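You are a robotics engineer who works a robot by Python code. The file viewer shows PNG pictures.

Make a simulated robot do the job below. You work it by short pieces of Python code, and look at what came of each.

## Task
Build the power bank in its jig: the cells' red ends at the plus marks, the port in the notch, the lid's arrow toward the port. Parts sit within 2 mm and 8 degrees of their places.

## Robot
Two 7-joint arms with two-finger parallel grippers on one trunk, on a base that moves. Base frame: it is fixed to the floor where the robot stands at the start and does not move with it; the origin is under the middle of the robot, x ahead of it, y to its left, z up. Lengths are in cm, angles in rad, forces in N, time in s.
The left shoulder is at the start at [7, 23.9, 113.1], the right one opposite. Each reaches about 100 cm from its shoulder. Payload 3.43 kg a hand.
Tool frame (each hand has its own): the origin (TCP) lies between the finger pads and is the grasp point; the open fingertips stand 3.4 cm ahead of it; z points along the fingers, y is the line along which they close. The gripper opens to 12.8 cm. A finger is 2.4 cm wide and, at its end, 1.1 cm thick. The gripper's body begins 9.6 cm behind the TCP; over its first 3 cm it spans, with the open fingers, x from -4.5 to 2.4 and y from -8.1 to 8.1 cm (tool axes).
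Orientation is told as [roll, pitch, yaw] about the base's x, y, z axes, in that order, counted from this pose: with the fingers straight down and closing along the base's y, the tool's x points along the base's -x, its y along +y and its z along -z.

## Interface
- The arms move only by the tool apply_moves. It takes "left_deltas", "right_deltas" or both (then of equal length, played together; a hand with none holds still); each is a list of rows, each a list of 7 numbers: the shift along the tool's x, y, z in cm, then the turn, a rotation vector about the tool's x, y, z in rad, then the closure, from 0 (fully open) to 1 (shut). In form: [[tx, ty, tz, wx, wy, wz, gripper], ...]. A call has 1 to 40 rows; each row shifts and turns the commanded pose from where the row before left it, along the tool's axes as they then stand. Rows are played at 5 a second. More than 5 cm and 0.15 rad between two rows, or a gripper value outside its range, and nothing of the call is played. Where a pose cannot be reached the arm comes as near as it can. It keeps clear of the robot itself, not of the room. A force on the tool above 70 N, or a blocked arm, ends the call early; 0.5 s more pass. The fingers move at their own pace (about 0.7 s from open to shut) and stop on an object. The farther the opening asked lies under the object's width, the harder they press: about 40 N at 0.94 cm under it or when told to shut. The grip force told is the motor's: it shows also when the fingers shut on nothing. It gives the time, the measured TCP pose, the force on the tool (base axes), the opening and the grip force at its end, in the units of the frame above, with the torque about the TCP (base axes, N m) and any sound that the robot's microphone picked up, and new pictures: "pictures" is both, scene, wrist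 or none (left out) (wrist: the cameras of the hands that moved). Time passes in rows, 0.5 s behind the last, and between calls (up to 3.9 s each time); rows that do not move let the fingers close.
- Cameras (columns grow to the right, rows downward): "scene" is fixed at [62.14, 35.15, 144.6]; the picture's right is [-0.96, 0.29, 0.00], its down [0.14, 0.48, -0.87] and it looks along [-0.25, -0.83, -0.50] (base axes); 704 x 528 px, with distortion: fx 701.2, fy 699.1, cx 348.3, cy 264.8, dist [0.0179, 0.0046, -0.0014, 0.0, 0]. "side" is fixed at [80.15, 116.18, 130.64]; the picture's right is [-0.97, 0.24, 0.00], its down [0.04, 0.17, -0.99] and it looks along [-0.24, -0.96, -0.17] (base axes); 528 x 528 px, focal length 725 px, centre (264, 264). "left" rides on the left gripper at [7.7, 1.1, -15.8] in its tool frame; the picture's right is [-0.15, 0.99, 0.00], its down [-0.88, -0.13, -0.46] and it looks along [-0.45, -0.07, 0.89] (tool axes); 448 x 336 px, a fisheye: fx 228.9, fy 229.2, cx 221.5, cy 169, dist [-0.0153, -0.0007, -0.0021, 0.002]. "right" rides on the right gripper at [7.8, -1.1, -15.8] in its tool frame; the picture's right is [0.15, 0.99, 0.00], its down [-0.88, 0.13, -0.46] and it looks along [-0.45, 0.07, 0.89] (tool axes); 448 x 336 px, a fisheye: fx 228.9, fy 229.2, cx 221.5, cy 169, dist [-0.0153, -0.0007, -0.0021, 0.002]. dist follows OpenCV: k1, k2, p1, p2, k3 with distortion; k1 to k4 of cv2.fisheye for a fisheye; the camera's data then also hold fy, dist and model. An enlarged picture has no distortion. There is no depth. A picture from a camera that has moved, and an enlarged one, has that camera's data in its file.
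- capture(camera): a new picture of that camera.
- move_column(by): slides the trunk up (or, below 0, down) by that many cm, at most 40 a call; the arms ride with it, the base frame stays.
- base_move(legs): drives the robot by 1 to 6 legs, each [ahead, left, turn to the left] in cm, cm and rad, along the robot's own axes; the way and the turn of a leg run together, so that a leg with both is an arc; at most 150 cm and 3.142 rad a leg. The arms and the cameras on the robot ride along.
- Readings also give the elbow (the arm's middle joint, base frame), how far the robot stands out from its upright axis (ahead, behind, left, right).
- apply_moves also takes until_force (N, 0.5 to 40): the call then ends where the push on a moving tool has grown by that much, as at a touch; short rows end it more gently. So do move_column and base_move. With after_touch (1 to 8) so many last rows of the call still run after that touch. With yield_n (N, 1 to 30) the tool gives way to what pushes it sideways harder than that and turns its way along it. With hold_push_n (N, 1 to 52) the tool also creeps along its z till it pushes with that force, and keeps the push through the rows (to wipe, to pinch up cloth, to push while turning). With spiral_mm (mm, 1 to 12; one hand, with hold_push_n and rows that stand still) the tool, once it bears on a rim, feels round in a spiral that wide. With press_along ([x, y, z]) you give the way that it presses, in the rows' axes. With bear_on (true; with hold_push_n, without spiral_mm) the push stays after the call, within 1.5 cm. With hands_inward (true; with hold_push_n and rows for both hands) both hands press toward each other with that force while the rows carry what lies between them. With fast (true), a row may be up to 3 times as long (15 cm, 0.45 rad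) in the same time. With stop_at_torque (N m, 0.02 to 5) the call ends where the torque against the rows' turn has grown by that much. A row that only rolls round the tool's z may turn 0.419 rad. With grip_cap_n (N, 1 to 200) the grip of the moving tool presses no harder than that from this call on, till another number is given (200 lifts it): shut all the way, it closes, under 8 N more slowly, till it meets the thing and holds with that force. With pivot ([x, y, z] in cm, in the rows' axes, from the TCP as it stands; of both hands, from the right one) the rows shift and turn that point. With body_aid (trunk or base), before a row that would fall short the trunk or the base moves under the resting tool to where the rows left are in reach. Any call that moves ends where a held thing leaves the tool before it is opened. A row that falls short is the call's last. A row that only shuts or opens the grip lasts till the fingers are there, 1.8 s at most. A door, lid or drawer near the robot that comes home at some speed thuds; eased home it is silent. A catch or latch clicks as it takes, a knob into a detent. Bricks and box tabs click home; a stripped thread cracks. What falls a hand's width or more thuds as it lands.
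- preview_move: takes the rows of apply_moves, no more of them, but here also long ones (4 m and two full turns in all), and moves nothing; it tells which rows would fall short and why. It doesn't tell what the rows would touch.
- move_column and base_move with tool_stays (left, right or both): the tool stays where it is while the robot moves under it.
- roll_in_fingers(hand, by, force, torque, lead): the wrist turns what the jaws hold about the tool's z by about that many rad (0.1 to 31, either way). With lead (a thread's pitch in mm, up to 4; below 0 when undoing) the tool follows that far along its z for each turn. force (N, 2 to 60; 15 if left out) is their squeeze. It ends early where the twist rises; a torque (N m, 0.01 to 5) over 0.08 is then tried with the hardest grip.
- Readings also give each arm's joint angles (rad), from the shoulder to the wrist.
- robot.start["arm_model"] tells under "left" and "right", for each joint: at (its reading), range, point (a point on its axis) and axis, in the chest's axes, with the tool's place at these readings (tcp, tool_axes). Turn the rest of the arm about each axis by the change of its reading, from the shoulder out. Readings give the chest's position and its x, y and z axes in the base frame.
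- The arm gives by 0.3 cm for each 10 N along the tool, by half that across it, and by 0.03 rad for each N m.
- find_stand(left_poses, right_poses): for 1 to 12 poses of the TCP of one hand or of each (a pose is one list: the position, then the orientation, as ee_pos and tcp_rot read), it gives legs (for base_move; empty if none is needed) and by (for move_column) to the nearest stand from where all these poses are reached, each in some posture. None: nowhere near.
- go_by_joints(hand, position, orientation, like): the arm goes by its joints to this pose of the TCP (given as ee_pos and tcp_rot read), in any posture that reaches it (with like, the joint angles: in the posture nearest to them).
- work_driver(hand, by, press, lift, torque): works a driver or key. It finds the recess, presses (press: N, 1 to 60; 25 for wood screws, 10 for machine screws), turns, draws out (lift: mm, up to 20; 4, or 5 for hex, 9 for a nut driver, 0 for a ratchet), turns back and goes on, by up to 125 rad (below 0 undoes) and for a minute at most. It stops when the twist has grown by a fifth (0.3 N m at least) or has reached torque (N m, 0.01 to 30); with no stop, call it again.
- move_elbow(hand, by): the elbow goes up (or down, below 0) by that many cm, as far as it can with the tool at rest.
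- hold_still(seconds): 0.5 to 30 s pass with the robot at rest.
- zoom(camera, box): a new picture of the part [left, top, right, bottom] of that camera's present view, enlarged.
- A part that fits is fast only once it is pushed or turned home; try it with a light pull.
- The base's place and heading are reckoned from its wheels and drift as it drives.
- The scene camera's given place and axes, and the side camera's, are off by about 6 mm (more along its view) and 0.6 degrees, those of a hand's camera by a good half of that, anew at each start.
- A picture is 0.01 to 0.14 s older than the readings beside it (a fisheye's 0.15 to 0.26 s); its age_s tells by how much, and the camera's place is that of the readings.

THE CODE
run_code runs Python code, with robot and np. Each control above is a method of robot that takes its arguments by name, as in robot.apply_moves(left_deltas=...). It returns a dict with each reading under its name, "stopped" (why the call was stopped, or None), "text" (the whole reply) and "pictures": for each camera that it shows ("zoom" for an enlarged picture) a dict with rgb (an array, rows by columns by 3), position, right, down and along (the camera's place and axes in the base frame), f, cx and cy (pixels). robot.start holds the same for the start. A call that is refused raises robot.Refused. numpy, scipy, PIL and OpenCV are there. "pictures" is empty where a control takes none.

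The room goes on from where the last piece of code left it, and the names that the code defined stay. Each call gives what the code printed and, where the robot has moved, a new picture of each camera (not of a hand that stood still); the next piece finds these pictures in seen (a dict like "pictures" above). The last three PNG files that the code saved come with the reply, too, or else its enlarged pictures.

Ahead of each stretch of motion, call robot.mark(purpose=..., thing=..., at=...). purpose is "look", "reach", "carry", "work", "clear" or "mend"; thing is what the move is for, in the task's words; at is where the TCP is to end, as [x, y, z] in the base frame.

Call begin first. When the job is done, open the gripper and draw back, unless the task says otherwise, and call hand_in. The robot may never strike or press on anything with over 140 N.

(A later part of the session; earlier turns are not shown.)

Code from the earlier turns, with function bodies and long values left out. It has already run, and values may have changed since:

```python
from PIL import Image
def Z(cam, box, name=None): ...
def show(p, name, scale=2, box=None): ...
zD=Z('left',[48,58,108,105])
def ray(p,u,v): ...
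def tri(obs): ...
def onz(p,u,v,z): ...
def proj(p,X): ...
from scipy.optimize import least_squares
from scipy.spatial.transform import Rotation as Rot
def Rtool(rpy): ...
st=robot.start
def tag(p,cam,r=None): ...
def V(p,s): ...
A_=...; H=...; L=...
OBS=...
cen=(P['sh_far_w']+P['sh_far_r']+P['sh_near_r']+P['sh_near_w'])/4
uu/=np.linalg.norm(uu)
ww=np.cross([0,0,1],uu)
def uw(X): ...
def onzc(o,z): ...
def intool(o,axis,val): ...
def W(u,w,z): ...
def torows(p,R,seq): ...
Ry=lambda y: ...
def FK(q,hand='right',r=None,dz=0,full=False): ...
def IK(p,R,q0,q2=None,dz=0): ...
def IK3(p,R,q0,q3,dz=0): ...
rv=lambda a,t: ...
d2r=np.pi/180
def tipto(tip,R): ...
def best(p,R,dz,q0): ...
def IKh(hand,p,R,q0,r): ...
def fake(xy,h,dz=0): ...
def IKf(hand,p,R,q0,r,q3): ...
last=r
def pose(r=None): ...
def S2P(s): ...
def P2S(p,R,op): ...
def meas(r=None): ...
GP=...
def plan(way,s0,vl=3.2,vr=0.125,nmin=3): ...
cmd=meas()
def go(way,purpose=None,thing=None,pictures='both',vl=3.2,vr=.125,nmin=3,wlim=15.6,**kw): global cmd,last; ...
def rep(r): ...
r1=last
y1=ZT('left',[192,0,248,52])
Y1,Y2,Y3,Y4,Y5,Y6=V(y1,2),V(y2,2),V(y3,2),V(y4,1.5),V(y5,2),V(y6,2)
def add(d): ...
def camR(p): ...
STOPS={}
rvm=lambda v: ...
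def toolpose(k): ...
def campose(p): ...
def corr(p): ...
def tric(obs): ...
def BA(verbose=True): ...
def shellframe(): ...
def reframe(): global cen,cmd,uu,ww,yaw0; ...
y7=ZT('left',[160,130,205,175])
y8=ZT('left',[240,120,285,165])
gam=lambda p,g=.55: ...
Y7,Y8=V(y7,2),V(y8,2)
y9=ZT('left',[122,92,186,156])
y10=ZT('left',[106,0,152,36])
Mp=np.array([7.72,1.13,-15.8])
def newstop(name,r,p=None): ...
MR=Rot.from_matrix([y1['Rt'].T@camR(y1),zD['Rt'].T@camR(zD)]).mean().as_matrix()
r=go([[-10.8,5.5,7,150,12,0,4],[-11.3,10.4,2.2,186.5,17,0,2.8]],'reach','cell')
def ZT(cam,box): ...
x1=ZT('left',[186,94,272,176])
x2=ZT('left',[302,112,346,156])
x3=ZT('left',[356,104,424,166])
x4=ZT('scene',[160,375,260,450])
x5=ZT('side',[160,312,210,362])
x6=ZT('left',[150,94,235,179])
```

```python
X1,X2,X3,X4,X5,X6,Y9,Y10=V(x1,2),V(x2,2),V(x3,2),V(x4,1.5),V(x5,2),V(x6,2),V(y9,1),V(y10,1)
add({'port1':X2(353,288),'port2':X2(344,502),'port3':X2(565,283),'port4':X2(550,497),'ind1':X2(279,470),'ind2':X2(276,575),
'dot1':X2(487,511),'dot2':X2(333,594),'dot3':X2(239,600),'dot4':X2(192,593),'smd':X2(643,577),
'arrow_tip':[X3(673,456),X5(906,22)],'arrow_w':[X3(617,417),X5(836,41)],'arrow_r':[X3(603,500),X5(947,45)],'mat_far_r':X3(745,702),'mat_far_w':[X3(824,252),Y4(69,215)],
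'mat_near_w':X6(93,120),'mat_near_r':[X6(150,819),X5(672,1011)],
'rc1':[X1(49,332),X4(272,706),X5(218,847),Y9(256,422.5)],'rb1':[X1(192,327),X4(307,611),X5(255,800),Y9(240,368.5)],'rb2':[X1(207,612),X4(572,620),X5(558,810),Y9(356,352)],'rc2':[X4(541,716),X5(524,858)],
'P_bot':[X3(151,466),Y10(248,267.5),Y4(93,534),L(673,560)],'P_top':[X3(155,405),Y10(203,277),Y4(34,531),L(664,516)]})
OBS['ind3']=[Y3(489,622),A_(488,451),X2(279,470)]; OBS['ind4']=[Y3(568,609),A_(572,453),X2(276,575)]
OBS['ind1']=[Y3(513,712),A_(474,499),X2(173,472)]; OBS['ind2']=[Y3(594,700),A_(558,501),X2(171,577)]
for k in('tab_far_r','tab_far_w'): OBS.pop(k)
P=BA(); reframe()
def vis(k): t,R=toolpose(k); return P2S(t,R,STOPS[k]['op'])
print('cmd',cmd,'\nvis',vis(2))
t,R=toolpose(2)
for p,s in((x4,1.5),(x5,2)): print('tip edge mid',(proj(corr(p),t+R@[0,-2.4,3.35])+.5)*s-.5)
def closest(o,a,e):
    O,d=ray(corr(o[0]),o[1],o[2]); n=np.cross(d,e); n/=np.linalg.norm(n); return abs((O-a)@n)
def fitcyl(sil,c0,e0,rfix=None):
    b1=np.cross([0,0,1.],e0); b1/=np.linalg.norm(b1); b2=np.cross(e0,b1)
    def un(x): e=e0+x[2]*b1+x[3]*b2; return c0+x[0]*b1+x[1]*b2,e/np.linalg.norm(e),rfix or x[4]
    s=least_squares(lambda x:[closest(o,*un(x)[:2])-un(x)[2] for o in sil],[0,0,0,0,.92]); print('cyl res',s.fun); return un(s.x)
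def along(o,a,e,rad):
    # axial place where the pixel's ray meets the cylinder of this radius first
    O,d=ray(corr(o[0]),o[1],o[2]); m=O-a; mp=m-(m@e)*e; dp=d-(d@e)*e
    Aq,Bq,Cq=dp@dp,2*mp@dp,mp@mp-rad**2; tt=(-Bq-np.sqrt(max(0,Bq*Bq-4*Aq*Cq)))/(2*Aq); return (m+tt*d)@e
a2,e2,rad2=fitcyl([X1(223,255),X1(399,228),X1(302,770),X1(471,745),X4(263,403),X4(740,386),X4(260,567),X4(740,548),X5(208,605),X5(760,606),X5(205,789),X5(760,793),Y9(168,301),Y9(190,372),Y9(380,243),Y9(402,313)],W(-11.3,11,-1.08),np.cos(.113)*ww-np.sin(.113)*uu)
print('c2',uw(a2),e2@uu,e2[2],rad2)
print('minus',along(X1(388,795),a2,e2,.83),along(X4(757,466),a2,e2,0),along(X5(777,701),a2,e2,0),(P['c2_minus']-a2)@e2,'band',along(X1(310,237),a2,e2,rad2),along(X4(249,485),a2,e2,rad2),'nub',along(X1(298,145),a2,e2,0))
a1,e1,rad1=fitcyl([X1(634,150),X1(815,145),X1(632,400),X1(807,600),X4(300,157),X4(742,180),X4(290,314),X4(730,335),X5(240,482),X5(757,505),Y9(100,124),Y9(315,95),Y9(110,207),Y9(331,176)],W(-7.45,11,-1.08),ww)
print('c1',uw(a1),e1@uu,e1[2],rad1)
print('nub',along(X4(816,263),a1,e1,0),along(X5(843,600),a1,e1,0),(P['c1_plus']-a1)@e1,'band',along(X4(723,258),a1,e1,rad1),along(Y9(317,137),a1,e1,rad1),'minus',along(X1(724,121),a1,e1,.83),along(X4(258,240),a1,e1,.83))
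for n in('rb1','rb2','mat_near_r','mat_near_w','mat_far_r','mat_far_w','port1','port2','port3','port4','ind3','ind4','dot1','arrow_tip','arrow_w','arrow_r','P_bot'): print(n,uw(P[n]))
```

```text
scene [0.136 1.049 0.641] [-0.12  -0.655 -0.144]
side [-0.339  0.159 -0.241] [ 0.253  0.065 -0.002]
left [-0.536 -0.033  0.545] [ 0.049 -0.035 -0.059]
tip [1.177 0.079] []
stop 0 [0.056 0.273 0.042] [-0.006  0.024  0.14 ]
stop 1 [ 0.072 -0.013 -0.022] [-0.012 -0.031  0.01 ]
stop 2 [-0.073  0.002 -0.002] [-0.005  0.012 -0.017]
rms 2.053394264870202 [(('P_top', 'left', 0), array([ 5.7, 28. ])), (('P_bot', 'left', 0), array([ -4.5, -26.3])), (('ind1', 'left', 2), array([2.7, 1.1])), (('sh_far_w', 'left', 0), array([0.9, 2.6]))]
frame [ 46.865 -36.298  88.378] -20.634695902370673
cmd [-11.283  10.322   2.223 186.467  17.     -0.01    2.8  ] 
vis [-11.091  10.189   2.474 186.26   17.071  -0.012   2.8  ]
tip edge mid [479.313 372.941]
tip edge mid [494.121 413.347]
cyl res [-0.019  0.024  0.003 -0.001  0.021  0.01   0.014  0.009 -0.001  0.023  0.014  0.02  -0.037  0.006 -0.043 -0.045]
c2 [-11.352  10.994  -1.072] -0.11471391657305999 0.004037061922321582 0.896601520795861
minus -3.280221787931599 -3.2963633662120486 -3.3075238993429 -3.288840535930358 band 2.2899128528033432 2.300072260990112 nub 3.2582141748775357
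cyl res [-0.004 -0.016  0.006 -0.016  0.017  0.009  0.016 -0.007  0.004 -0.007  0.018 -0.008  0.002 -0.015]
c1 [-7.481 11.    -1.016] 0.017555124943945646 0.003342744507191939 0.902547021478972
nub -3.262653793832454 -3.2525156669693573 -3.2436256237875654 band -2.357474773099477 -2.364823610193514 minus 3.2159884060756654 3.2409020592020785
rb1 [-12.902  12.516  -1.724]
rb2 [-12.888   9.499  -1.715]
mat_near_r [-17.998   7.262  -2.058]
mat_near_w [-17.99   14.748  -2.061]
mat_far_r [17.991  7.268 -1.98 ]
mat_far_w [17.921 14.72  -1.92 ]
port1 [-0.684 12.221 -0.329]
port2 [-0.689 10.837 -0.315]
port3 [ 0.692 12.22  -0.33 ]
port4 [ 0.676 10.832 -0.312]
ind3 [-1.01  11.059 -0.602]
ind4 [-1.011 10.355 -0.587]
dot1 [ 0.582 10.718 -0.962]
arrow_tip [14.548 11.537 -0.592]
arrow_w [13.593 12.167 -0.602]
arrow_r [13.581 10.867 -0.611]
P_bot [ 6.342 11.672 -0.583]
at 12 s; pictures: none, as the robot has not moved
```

```python
OBS['P_bot'].pop(); OBS['P_top'].pop()
P=BA(False); reframe()
a2,e2,rad2=fitcyl([X1(223,255),X1(399,228),X1(302,770),X1(471,745),X4(263,403),X4(740,386),X4(260,567),X4(740,548),X5(208,605),X5(760,606),X5(205,789),X5(760,793)],a2,e2)
c2=a2+e2*(along(X1(310,237),a2,e2,.9)-2.35); print(uw(c2),np.degrees(np.arcsin(-e2@uu)))
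cmd=vis(2); cmd[6]=2.8
ang=np.degrees(np.arcsin(-e2@uu)); tp=uw(c2+.35*e2)
pick2=[tp[0],tp[1],tp[2]-.12,180+ang,17*np.cos(ang*d2r),17*np.sin(ang*d2r),2.8]
r=go([[pick2[0],pick2[1]-.1,0.3,*pick2[3:]],pick2],'reach','cell',vl=.8,pictures='wrist'); newstop(3,r)
w1=ZT('side',[160,318,210,368]); w2=ZT('left',[180,100,280,200])
show(gam(w1,.7),'a.png',1.5); show(gam(w2,.7),'b.png',2)
```

```text
rms 0.5630393348885996 [(('ind1', 'left', 2), array([2.7, 1.1])), (('sh_far_w', 'left', 0), array([0.9, 2.7])), (('ind2', 'scene', None), array([-2.1,  0.6])), (('ind2', 'left', 2), array([1.4, 1.5]))]
frame [ 46.865 -36.298  88.377] -20.635736977294645
cyl res [-0.007 -0.007 -0.009 -0.009  0.008 -0.     0.008 -0.001 -0.003  0.011 -0.004  0.011]
[-11.335  10.934  -1.079] 6.337512843747518
t 13.4 stopped None 
cmd  [-11.374  11.282  -1.199 186.338  16.896   1.877   2.8  ] 
meas [-11.398  11.312  -1.149 186.685  16.883   1.643   2.8  ] 
F [0.2, 1.1, -0.7] T [0.05, 0.0, -0.01] grip 0.2 elbow [-37.57   -0.989  45.013] q [2.114, 0.136, -2.234, 1.955, -1.55, 0.941, 1.88]
  > left joints allow a turn about the tool's z of: [4.712, -1.222]
at 13 s; pictures: scene, left, side, a.png, b.png
```

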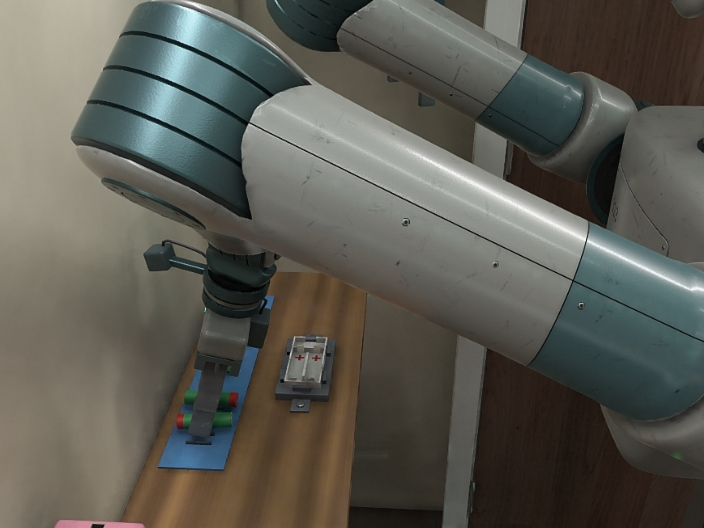

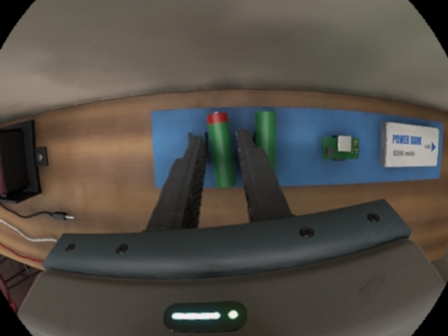

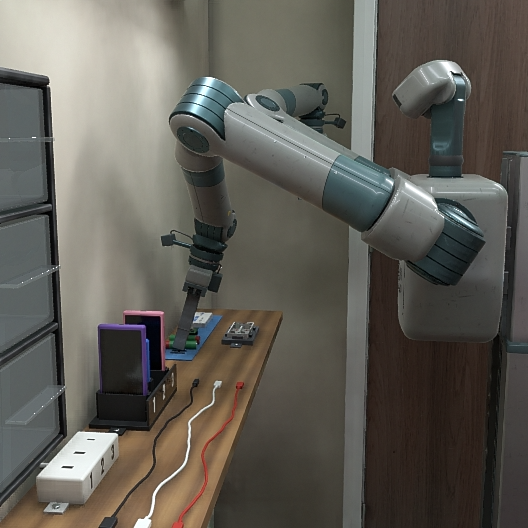

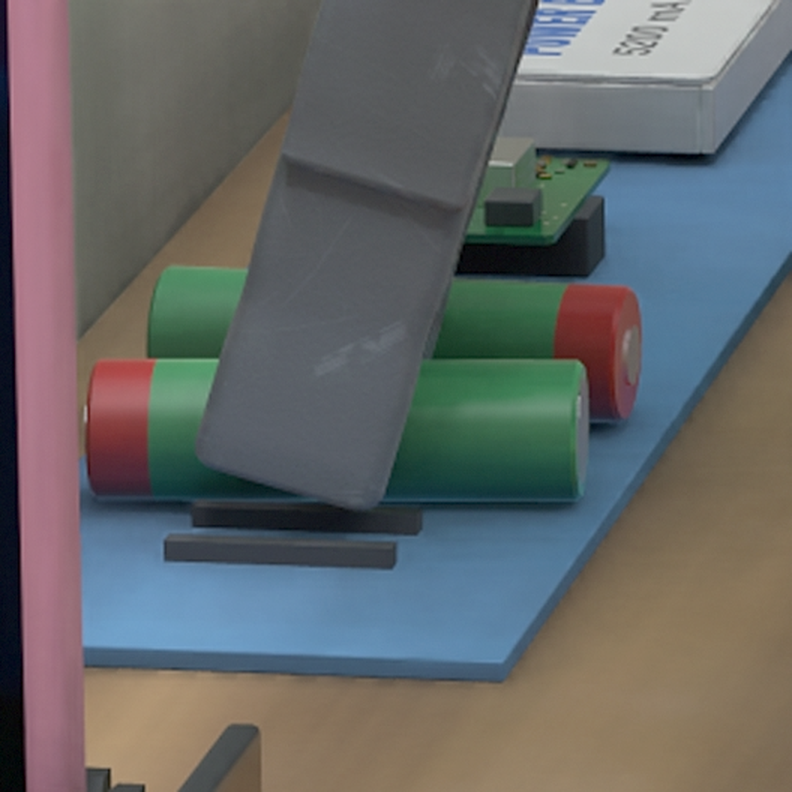

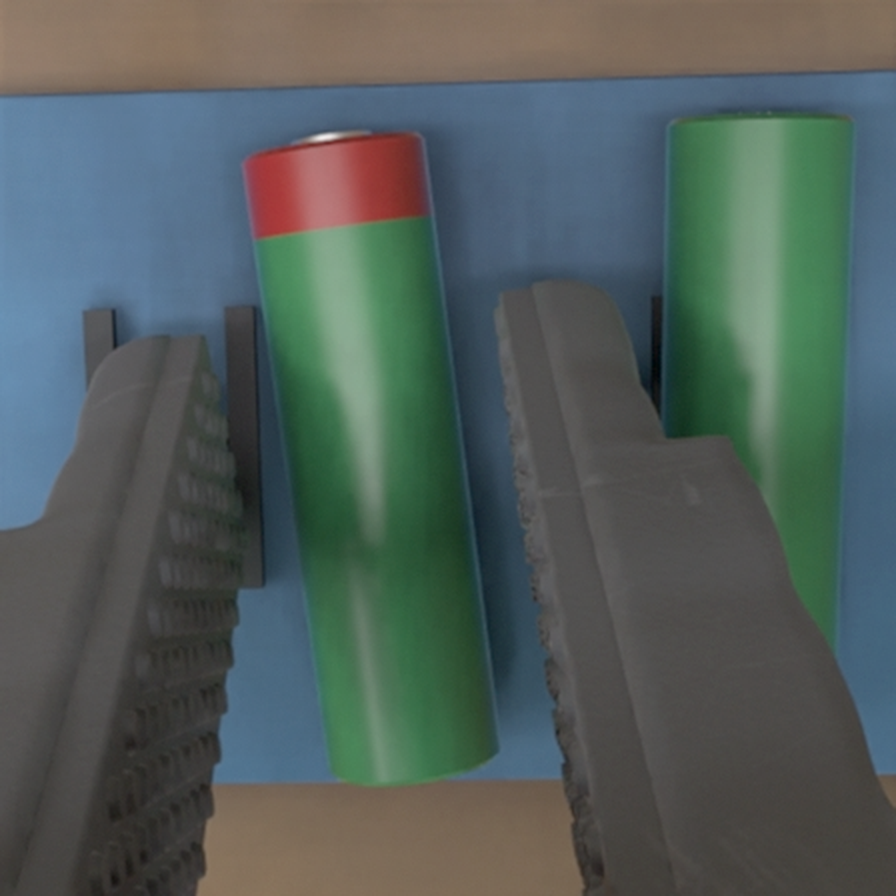

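```python
t,R,_=S2P(cmd); print((proj(corr(w1),t+R@[0,-2.4,3.39])+.5)*1.5-.5)
def grip(op,cap=None,n=1,pictures='wrist'):
    global last
    kw={} if cap is None else dict(grip_cap_n=cap)
    cmd[6]=op; r=robot.apply_moves(left_deltas=[[0,0,0,0,0,0,float(1-op/12.8)]]*n,pictures=pictures,**kw); last=r; rep(r); return r
r=grip(0,15); newstop(4,r)
w3=ZT('side',[160,318,210,368]); w4=ZT('left',[180,100,280,200])
show(gam(w3,.7),'a.png',1.5); show(gam(w4,.7),'b.png',2)
```

```text
[288.029 489.22 ]
t 15.1 stopped None 
cmd  [-11.374  11.282  -1.199 186.338  16.896   1.877   0.   ] 
meas [-11.389  11.403  -1.342 186.702  16.699   1.738   1.7  ] 
F [-0.4, 0.8, 0.7] T [0.02, 0.01, 0.02] grip 11.7 elbow [-37.728  -0.771  44.763] q [2.112, 0.134, -2.232, 1.95, -1.545, 0.944, 1.873]
  > left joints allow a turn about the tool's z of: [4.712, -1.222]
at 15 s; pictures: scene, left, side, a.png, b.png
```

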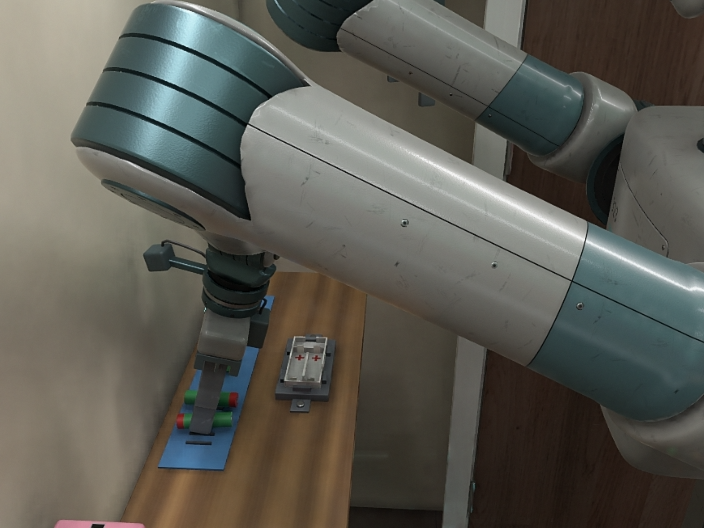

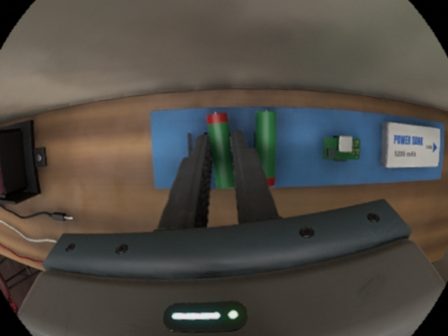

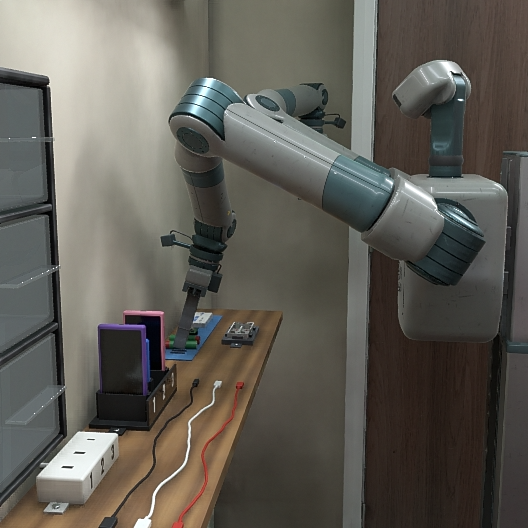

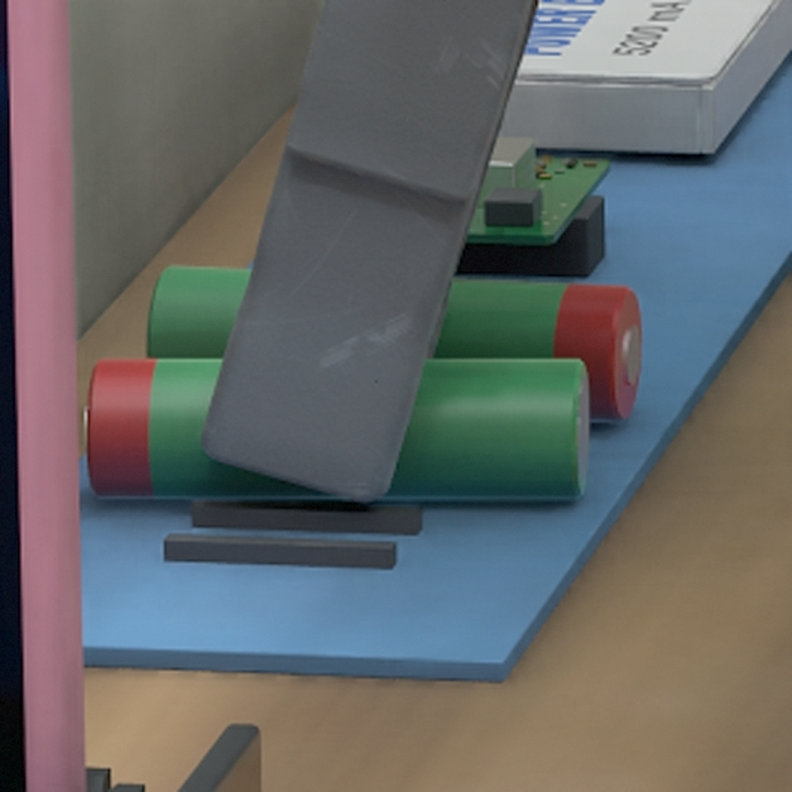

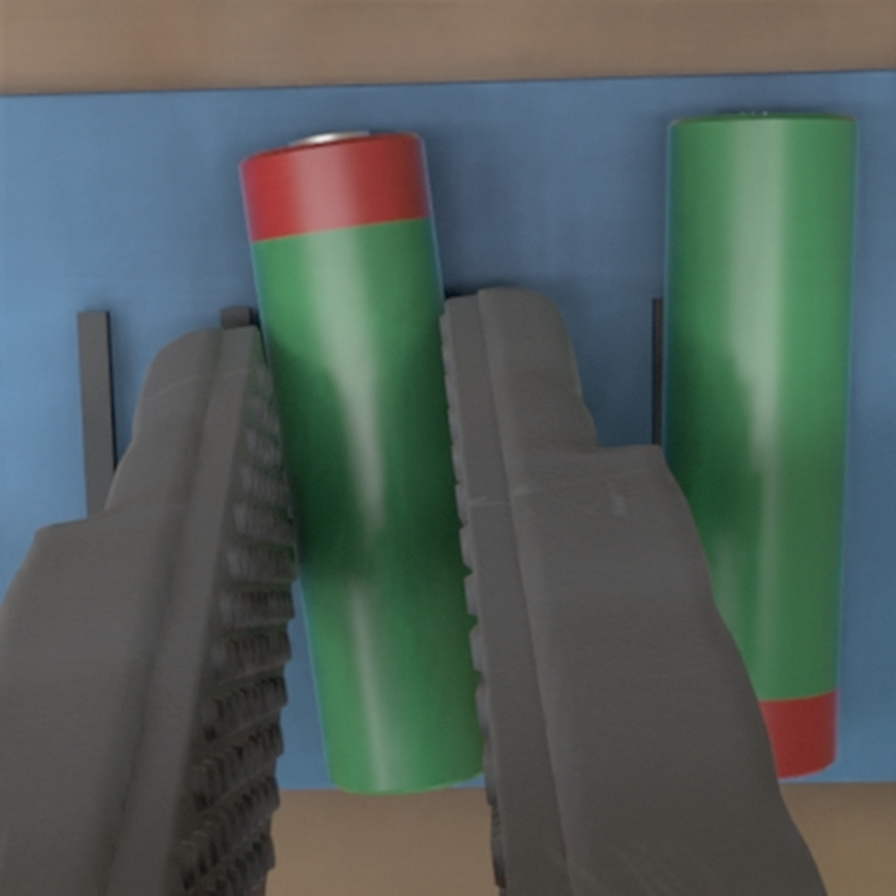

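```python
def lean(yaw,th): # lean th (deg) about the closing axis, the top toward the tool's -x
    a=(yaw-180)*d2r; return [yaw,th*np.cos(a),th*np.sin(a)]
r=go([[-11.1,10.3,2.0,*lean(184,17),0],[-6,5,3.5,*lean(138,17),0],[-0.9,1.2,2.6,*lean(92,17),0],[-0.75,1.1,1.6,*lean(90,17),0]],'carry','cell'); newstop(5,r)
def raw(cam,X):
    if cam=='left':
        o,R=campose(dict(cam='left',stop=list(STOPS)[-1])); d=R.T@(X-o); th=np.arctan2(np.hypot(d[0],d[1]),d[2]); k=[-0.0153,-0.0007,-0.0021,0.002]
        td=th*(1+sum(k[i]*th**(2*i+2) for i in range(4))); return np.array([221.5,169])+229*td*d[:2]/np.hypot(d[0],d[1])
    p=dict(st['pictures'][cam]); p['cam']=cam; return proj(corr(p),X)
def ZA(cam,uwz,size):
    c=raw(cam,W(*uwz)); a=4/3 if cam=='scene' else 1
    Wd,Ht={'scene':(704,528),'side':(528,528),'left':(448,336)}[cam]
    return ZT(cam,[max(0,c[0]-a*size/2),max(0,c[1]-size/2),min(Wd,c[0]+a*size/2),min(Ht,c[1]+size/2)])
v1=ZA('left',(0,0.5,0),120); v2=ZA('scene',(-1,0.5,0.5),66); v3=ZA('side',(-1,.5,1),48)
show(gam(v1,.7),'a.png',2); show(gam(v2,.7),'b.png',1.5); show(gam(v3,.7),'c.png',2)
```

```text
t 16.6 stopped stopped in row 5 (left hand): the held thing left the tool; the commanded pose is now the measured one 
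cmd  [ -0.75   1.1    1.6   90.     0.   -17.     0.  ] 
meas [ -9.684   8.459   2.824 171.757  16.363  -2.539   0.01 ] 
F [0.3, -0.5, -0.1] T [0.04, -0.02, 0.0] grip 3.7 elbow [-39.575  -2.278  47.063] q [2.168, 0.183, -2.145, 2.032, -1.51, 0.951, 1.648]
  > left joints allow a turn about the tool's z of: [4.538, -1.571]
  > stopped in row 5 (left hand): the held thing left the tool; the commanded pose is now the measured one
at 17 s; pictures: scene, left, side, a.png, b.png, c.png
```

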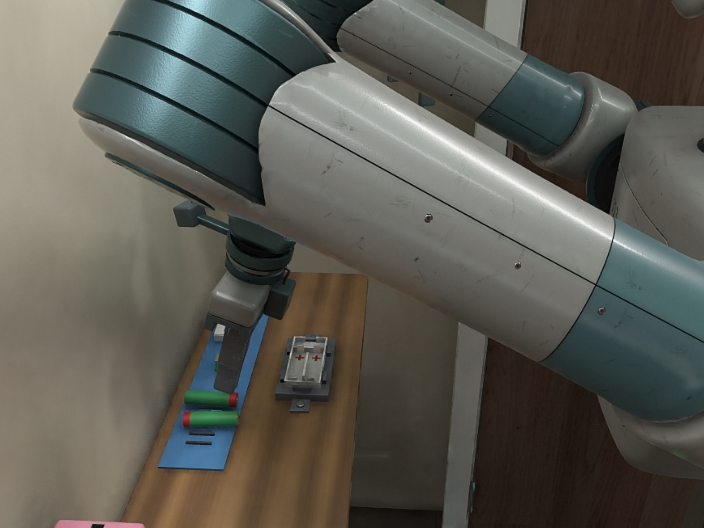

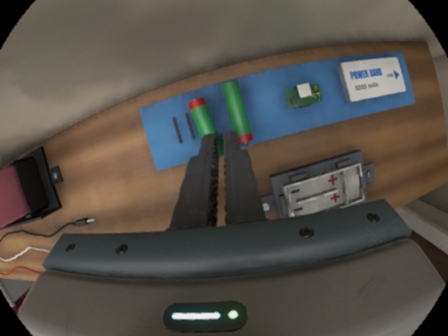

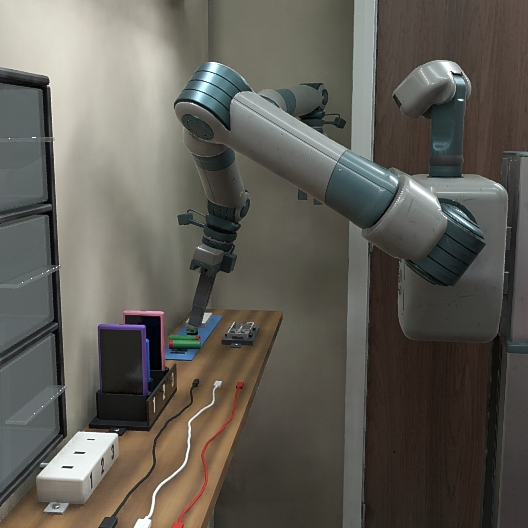

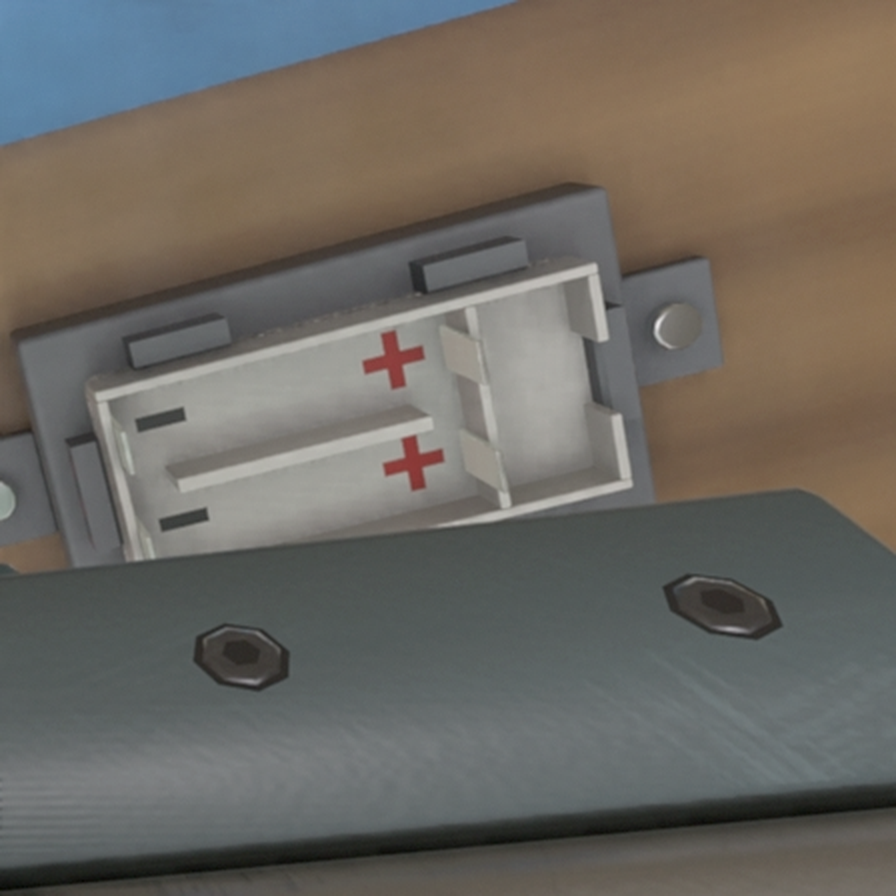

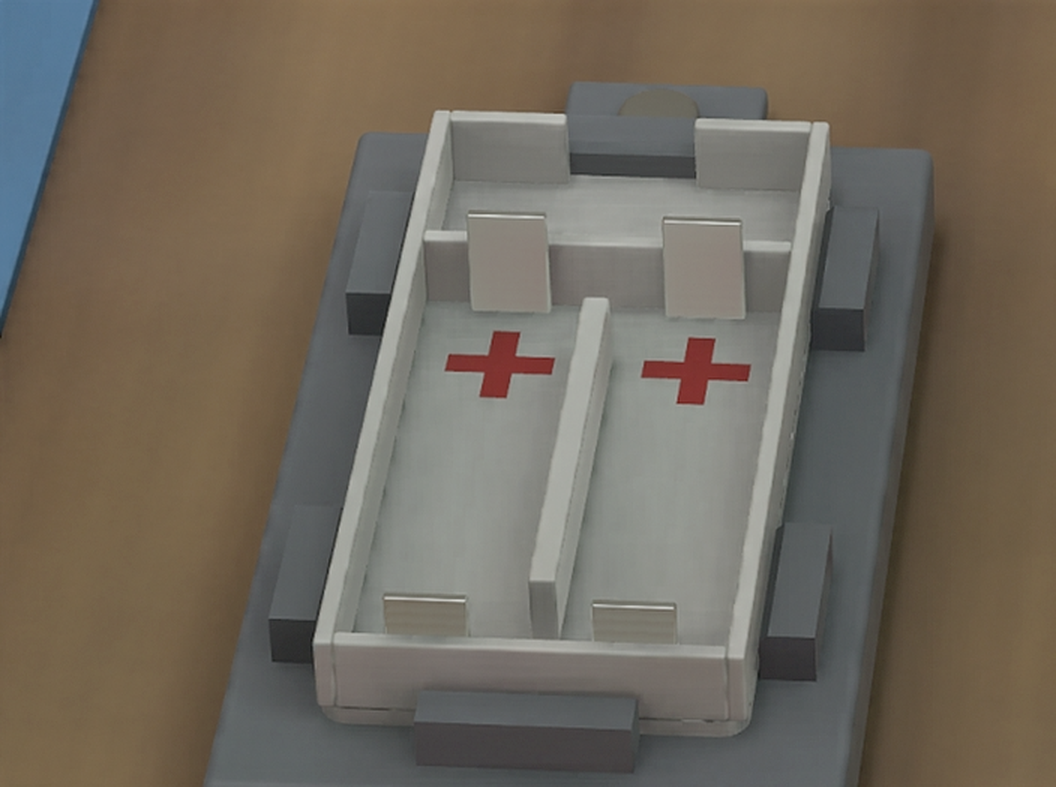

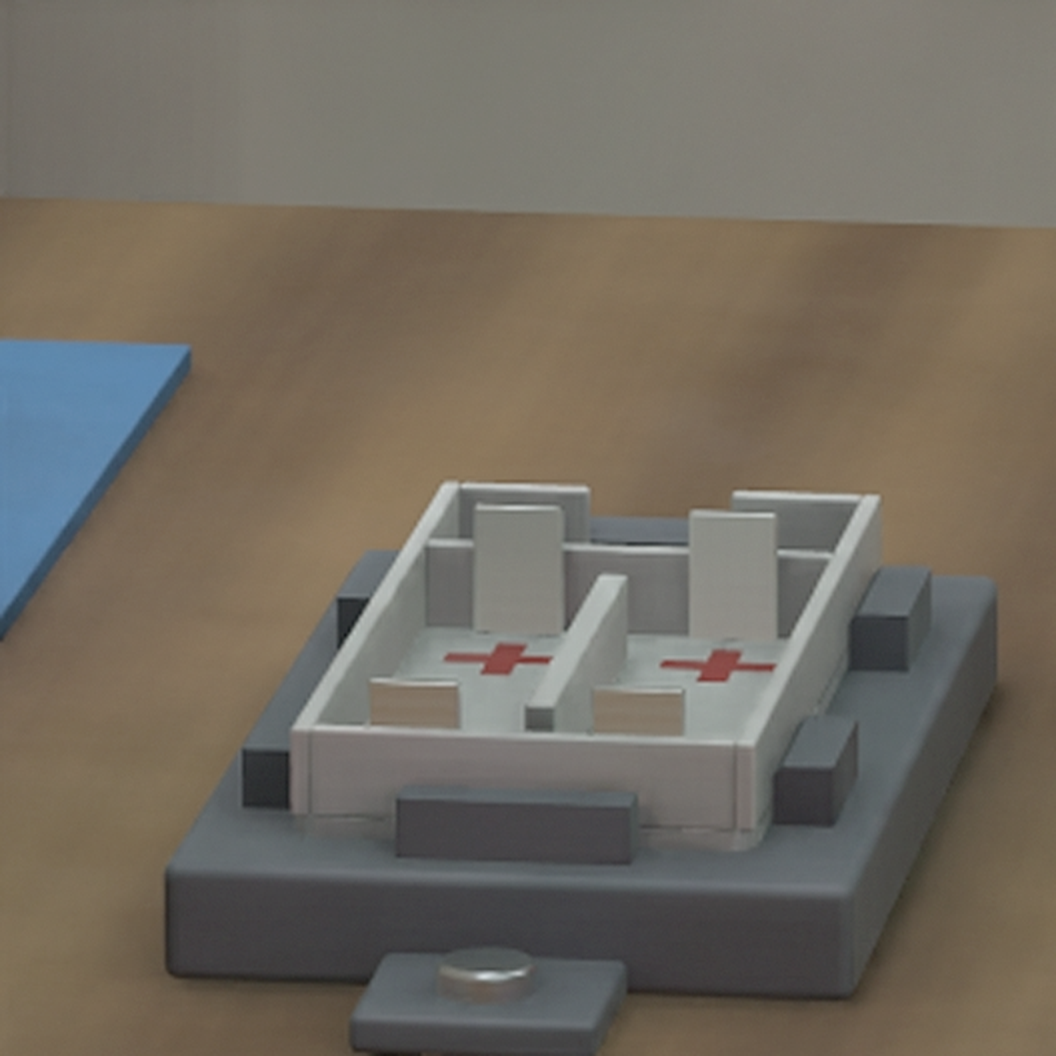

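```python
cmd=meas(); cmd[6]=0
u1=ZA('left',(-11,10.5,-1),100); u2=ZT('scene',[160,375,260,450]); u3=ZT('side',[165,312,215,362])
show(gam(u1,.7),'a.png',2); show(gam(u2,.7),'b.png',1.5); show(gam(u3,.7),'c.png',2)
for o in(X3(10,177),X3(880,143)): print('wall',uw(onzc(o,-2.2)))
print(np.array(plan([[-11.1,10.3,2.0,*lean(184,17),0],[-6,5,3.5,*lean(138,17),0],[-0.9,1.2,2.6,*lean(92,17),0],[-0.75,1.1,1.6,*lean(90,17),0]],np.r_[pick2[:6],0])[0])[:6])
```

```text
wall [ 60.613  33.608 -90.577]
wall [125.093  33.628 -90.577]
[[ 0.042  0.018 -1.03  -0.002  0.     0.008  1.   ]
 [ 0.008  0.085 -2.147 -0.008 -0.     0.025  1.   ]
 [-0.655  0.28  -0.769 -0.018 -0.003  0.06   1.   ]
 [-0.661  0.484 -0.593 -0.029 -0.005  0.088  1.   ]
 [-0.605  0.668 -0.479 -0.036 -0.004  0.109  1.   ]
 [-0.505  0.816 -0.359 -0.039 -0.002  0.123  1.   ]]
at 17 s; pictures: a.png, b.png, c.png
```

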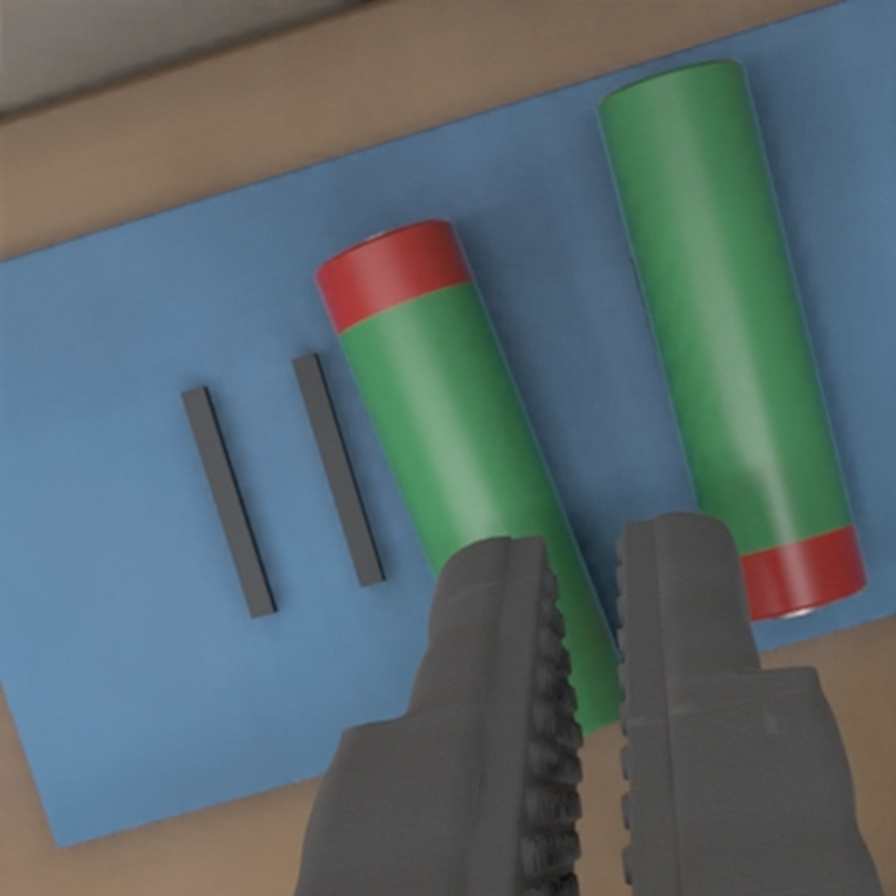

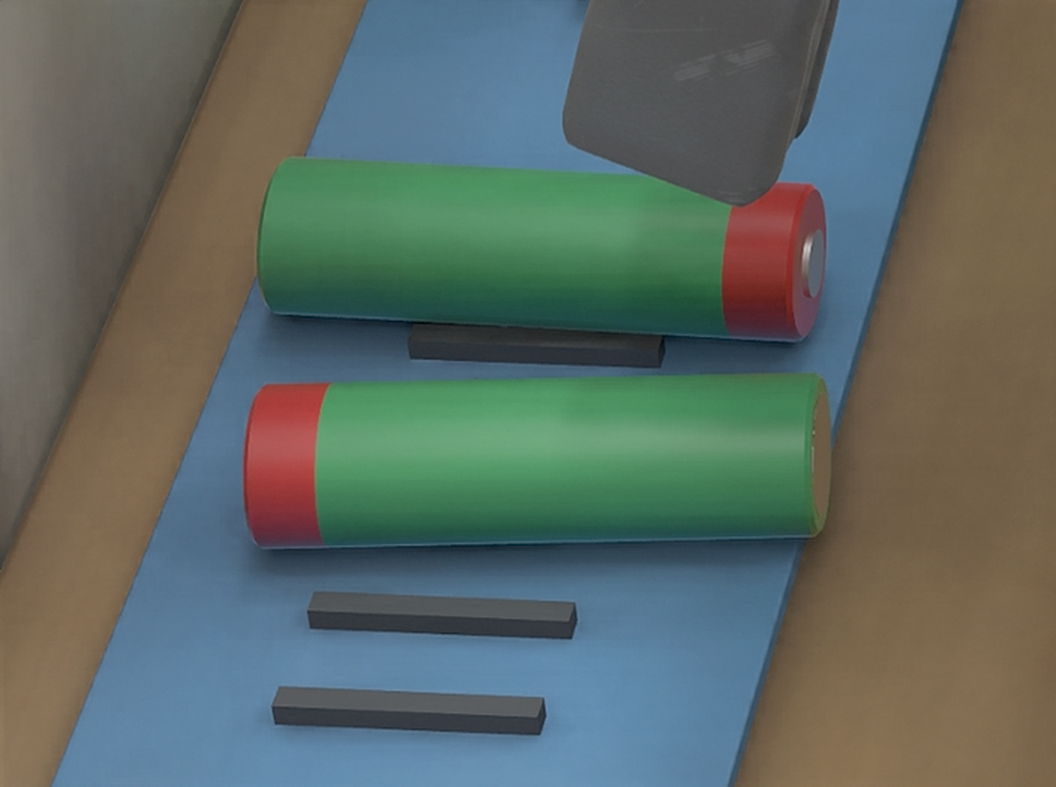

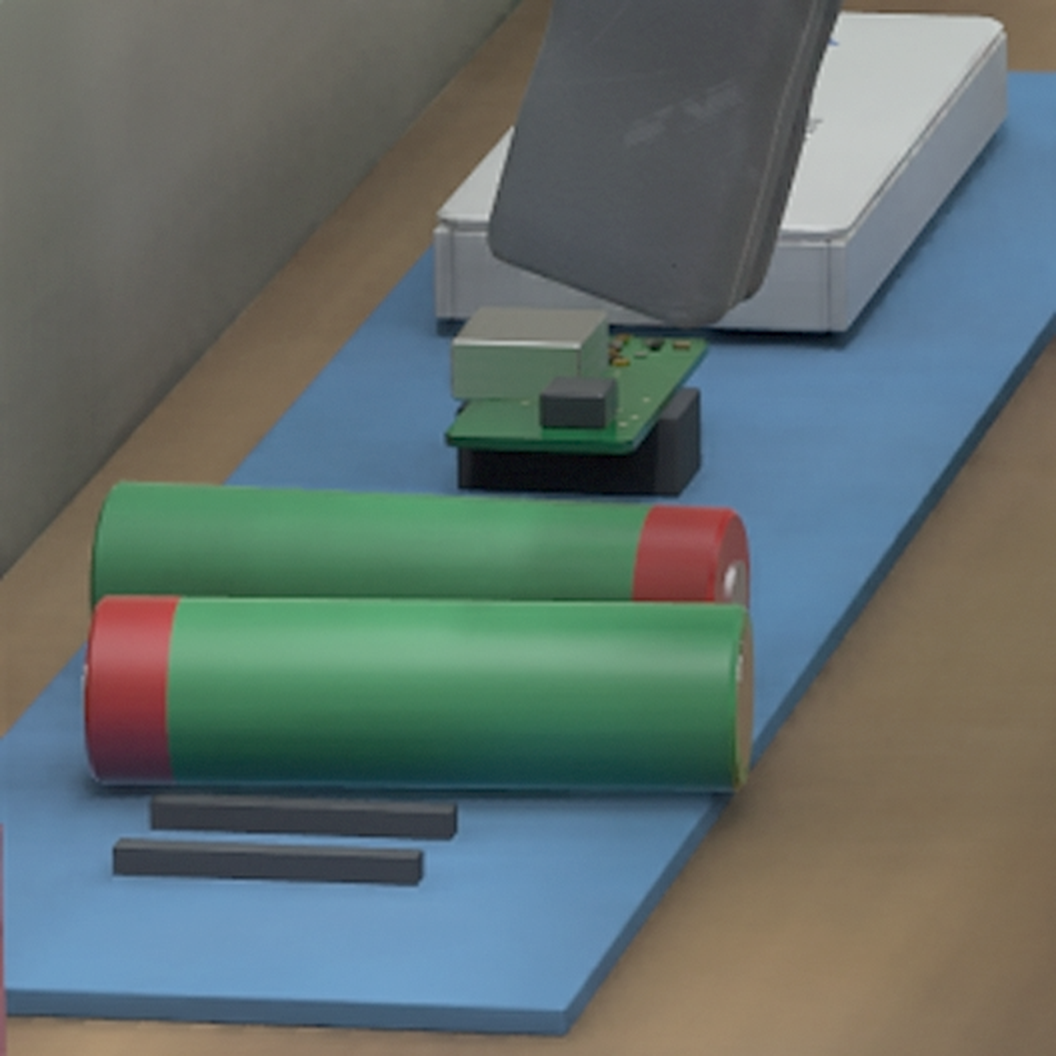

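```python
U1,U2,U3=V(u1,2),V(u2,1.5),V(u3,2)
for o in(X3(10,177),X3(880,143),U1(10,122)): print('wall',uw(onzc(o,cen[2]-2.2)))
a2,e2,rad2=fitcyl([U2(330,383),U2(800,373),U2(325,546),U2(800,536),U3(180,597),U3(730,605),U3(178,783),U3(725,789)],a2,e2)
c2=a2+e2*((along(U2(317,465),a2,e2,.9)+along(U3(166,690),a2,e2,.9))/2-2.35); ang=np.degrees(np.arcsin(-e2@uu)); print(uw(c2),ang,e2[2])
t,R,_=S2P(cmd)
for p,s in((u2,1.5),(u3,2)): print('tip edge mid',(proj(corr(p),t+R@[0,-1.0,3.39])+.5)*s-.5)
print(u1['age_s'],u2['age_s'],cmd,vis(5))
```

```text
wall [ 4.777 16.441 -2.2  ]
wall [18.835 16.445 -2.2  ]
wall [-15.42  16.45  -2.2 ]
cyl res [ 0.001  0.003  0.001  0.003  0.003 -0.007  0.003 -0.007]
[-10.989  10.265  -1.104] 5.121238327898888 0.0033326936812582853
tip edge mid [652.343 181.39 ]
tip edge mid [583.299 304.668]
0.212 0.069 [ -9.684   8.459   2.824 171.757  16.363  -2.539   0.   ] [ -9.679   8.428   2.915 171.765  16.306  -2.567   0.01 ]
at 17 s; pictures: none, as the robot has not moved
```

```python
cmd=vis(5); cmd[6]=0
tp=uw(c2-0.1*e2)
pick2=[tp[0]-.04,tp[1],tp[2]-.45,*lean(180+ang,12),2.35]
print(plan([pick2],pick2)[1])
r=go([[pick2[0]+.1,pick2[1]-.2,1.6,*pick2[3:]],[pick2[0],pick2[1],0.4,*pick2[3:]]],'mend','cell',vl=1.0,vr=.08,pictures='wrist',wlim=15.85); newstop(6,r)
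w1=ZT('side',[160,318,210,368]); w2=ZT('left',[180,100,280,200])
show(gam(w1,.7),'a.png',1.5); show(gam(w2,.7),'b.png',2)
```

```text
15.912753107100428
Traceback (most recent call last):
  File "code32", line 5, in <module>
    r=go([[pick2[0]+.1,pick2[1]-.2,1.6,*pick2[3:]],[pick2[0],pick2[1],0.4,*pick2[3:]]],'mend','cell',vl=1.0,vr=.08,pictures='wrist',wlim=15.85); newstop(6,r)
  File "code18", line 3, in go
    rows,wm=plan(way,cmd,vl,vr,nmin); assert wm<wlim,wm
                                             ^^^^^^^
AssertionError: 15.912753107100428
at 17 s; pictures: none, as the robot has not moved
```

```python
q1=ZT('side',[165,195,235,250]); q2=ZT('scene',[160,185,250,250])
t,R=toolpose(5)
import cv2
def over(p,pts,name,s=2,g=.7,lines=None):
    im=np.array(Image.fromarray(gam(p,g)).resize((int(p['rgb'].shape[1]*s),int(p['rgb'].shape[0]*s)),Image.LANCZOS))
    f=lambda X:tuple(int(round(v*16)) for v in (proj(corr(p),X)+.5)*s-.5)
    for X in pts: cv2.circle(im,f(X),32,(255,255,0),-1,cv2.LINE_AA,4)
    for Ln in lines or []:
        for a,b in zip(Ln[:-1],Ln[1:]): cv2.line(im,f(a),f(b),(255,0,255),1,cv2.LINE_AA,4)
    Image.fromarray(im).save(name)
over(q1,t+GP@R.T,'a.png',1.5); over(q2,t+GP@R.T,'b.png',1.5)
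```

```text
at 17 s; pictures: a.png, b.png
```

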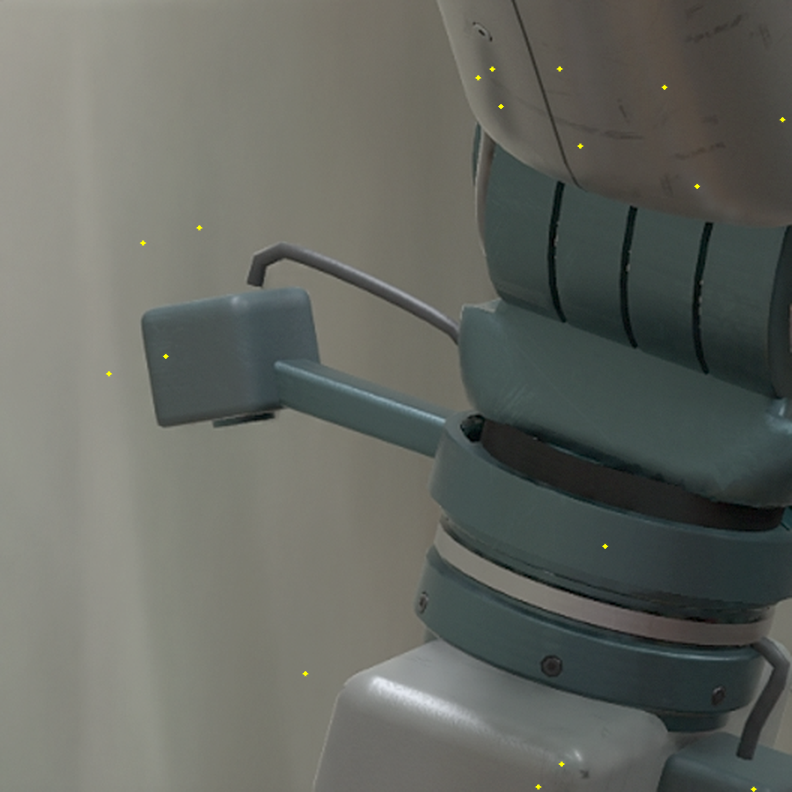

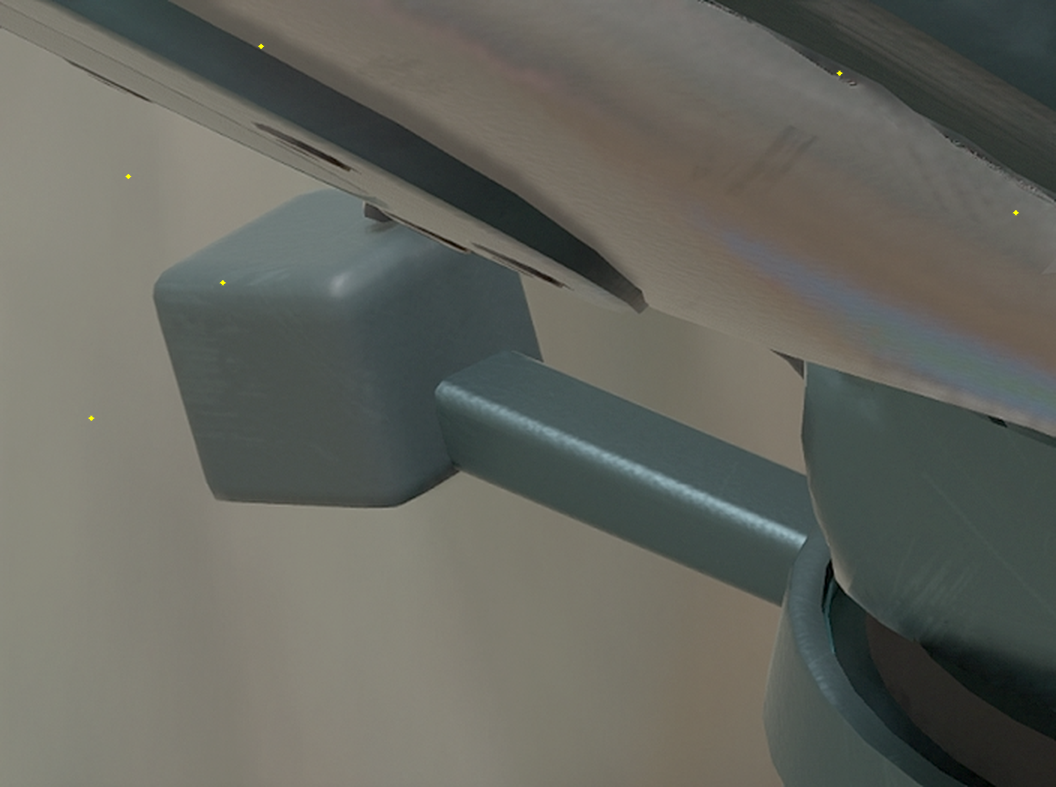

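```python
GP[GP[:,0]==9.9,0]=9.45
pick2=[tp[0]-.04,tp[1],tp[2]-.45,*lean(180+ang,12.5),2.35]
r=go([[pick2[0]+.1,pick2[1]-.2,1.6,*pick2[3:]],[pick2[0],pick2[1],0.4,*pick2[3:]]],'mend','cell',vl=1.0,vr=.08,pictures='wrist'); newstop(6,r)
w1=ZT('side',[160,318,210,368]); w2=ZT('left',[180,100,280,200])
show(gam(w1,.7),'a.png',1.5); show(gam(w2,.7),'b.png',2)
```

```text
t 18.4 stopped None 
cmd  [-11.02   10.166   0.4   185.121  12.45    1.116   2.35 ] 
meas [-11.179  10.13    0.273 185.298  12.385   1.092   2.27 ] 
F [0.0, 0.7, -0.1] T [0.02, 0.01, 0.0] grip 0.0 elbow [-38.653  -0.638  44.663] q [2.11, 0.171, -2.173, 1.929, -1.426, 0.99, 1.747]
  > left joints allow a turn about the tool's z of: [4.712, -1.396]
at 18 s; pictures: scene, left, side, a.png, b.png
```

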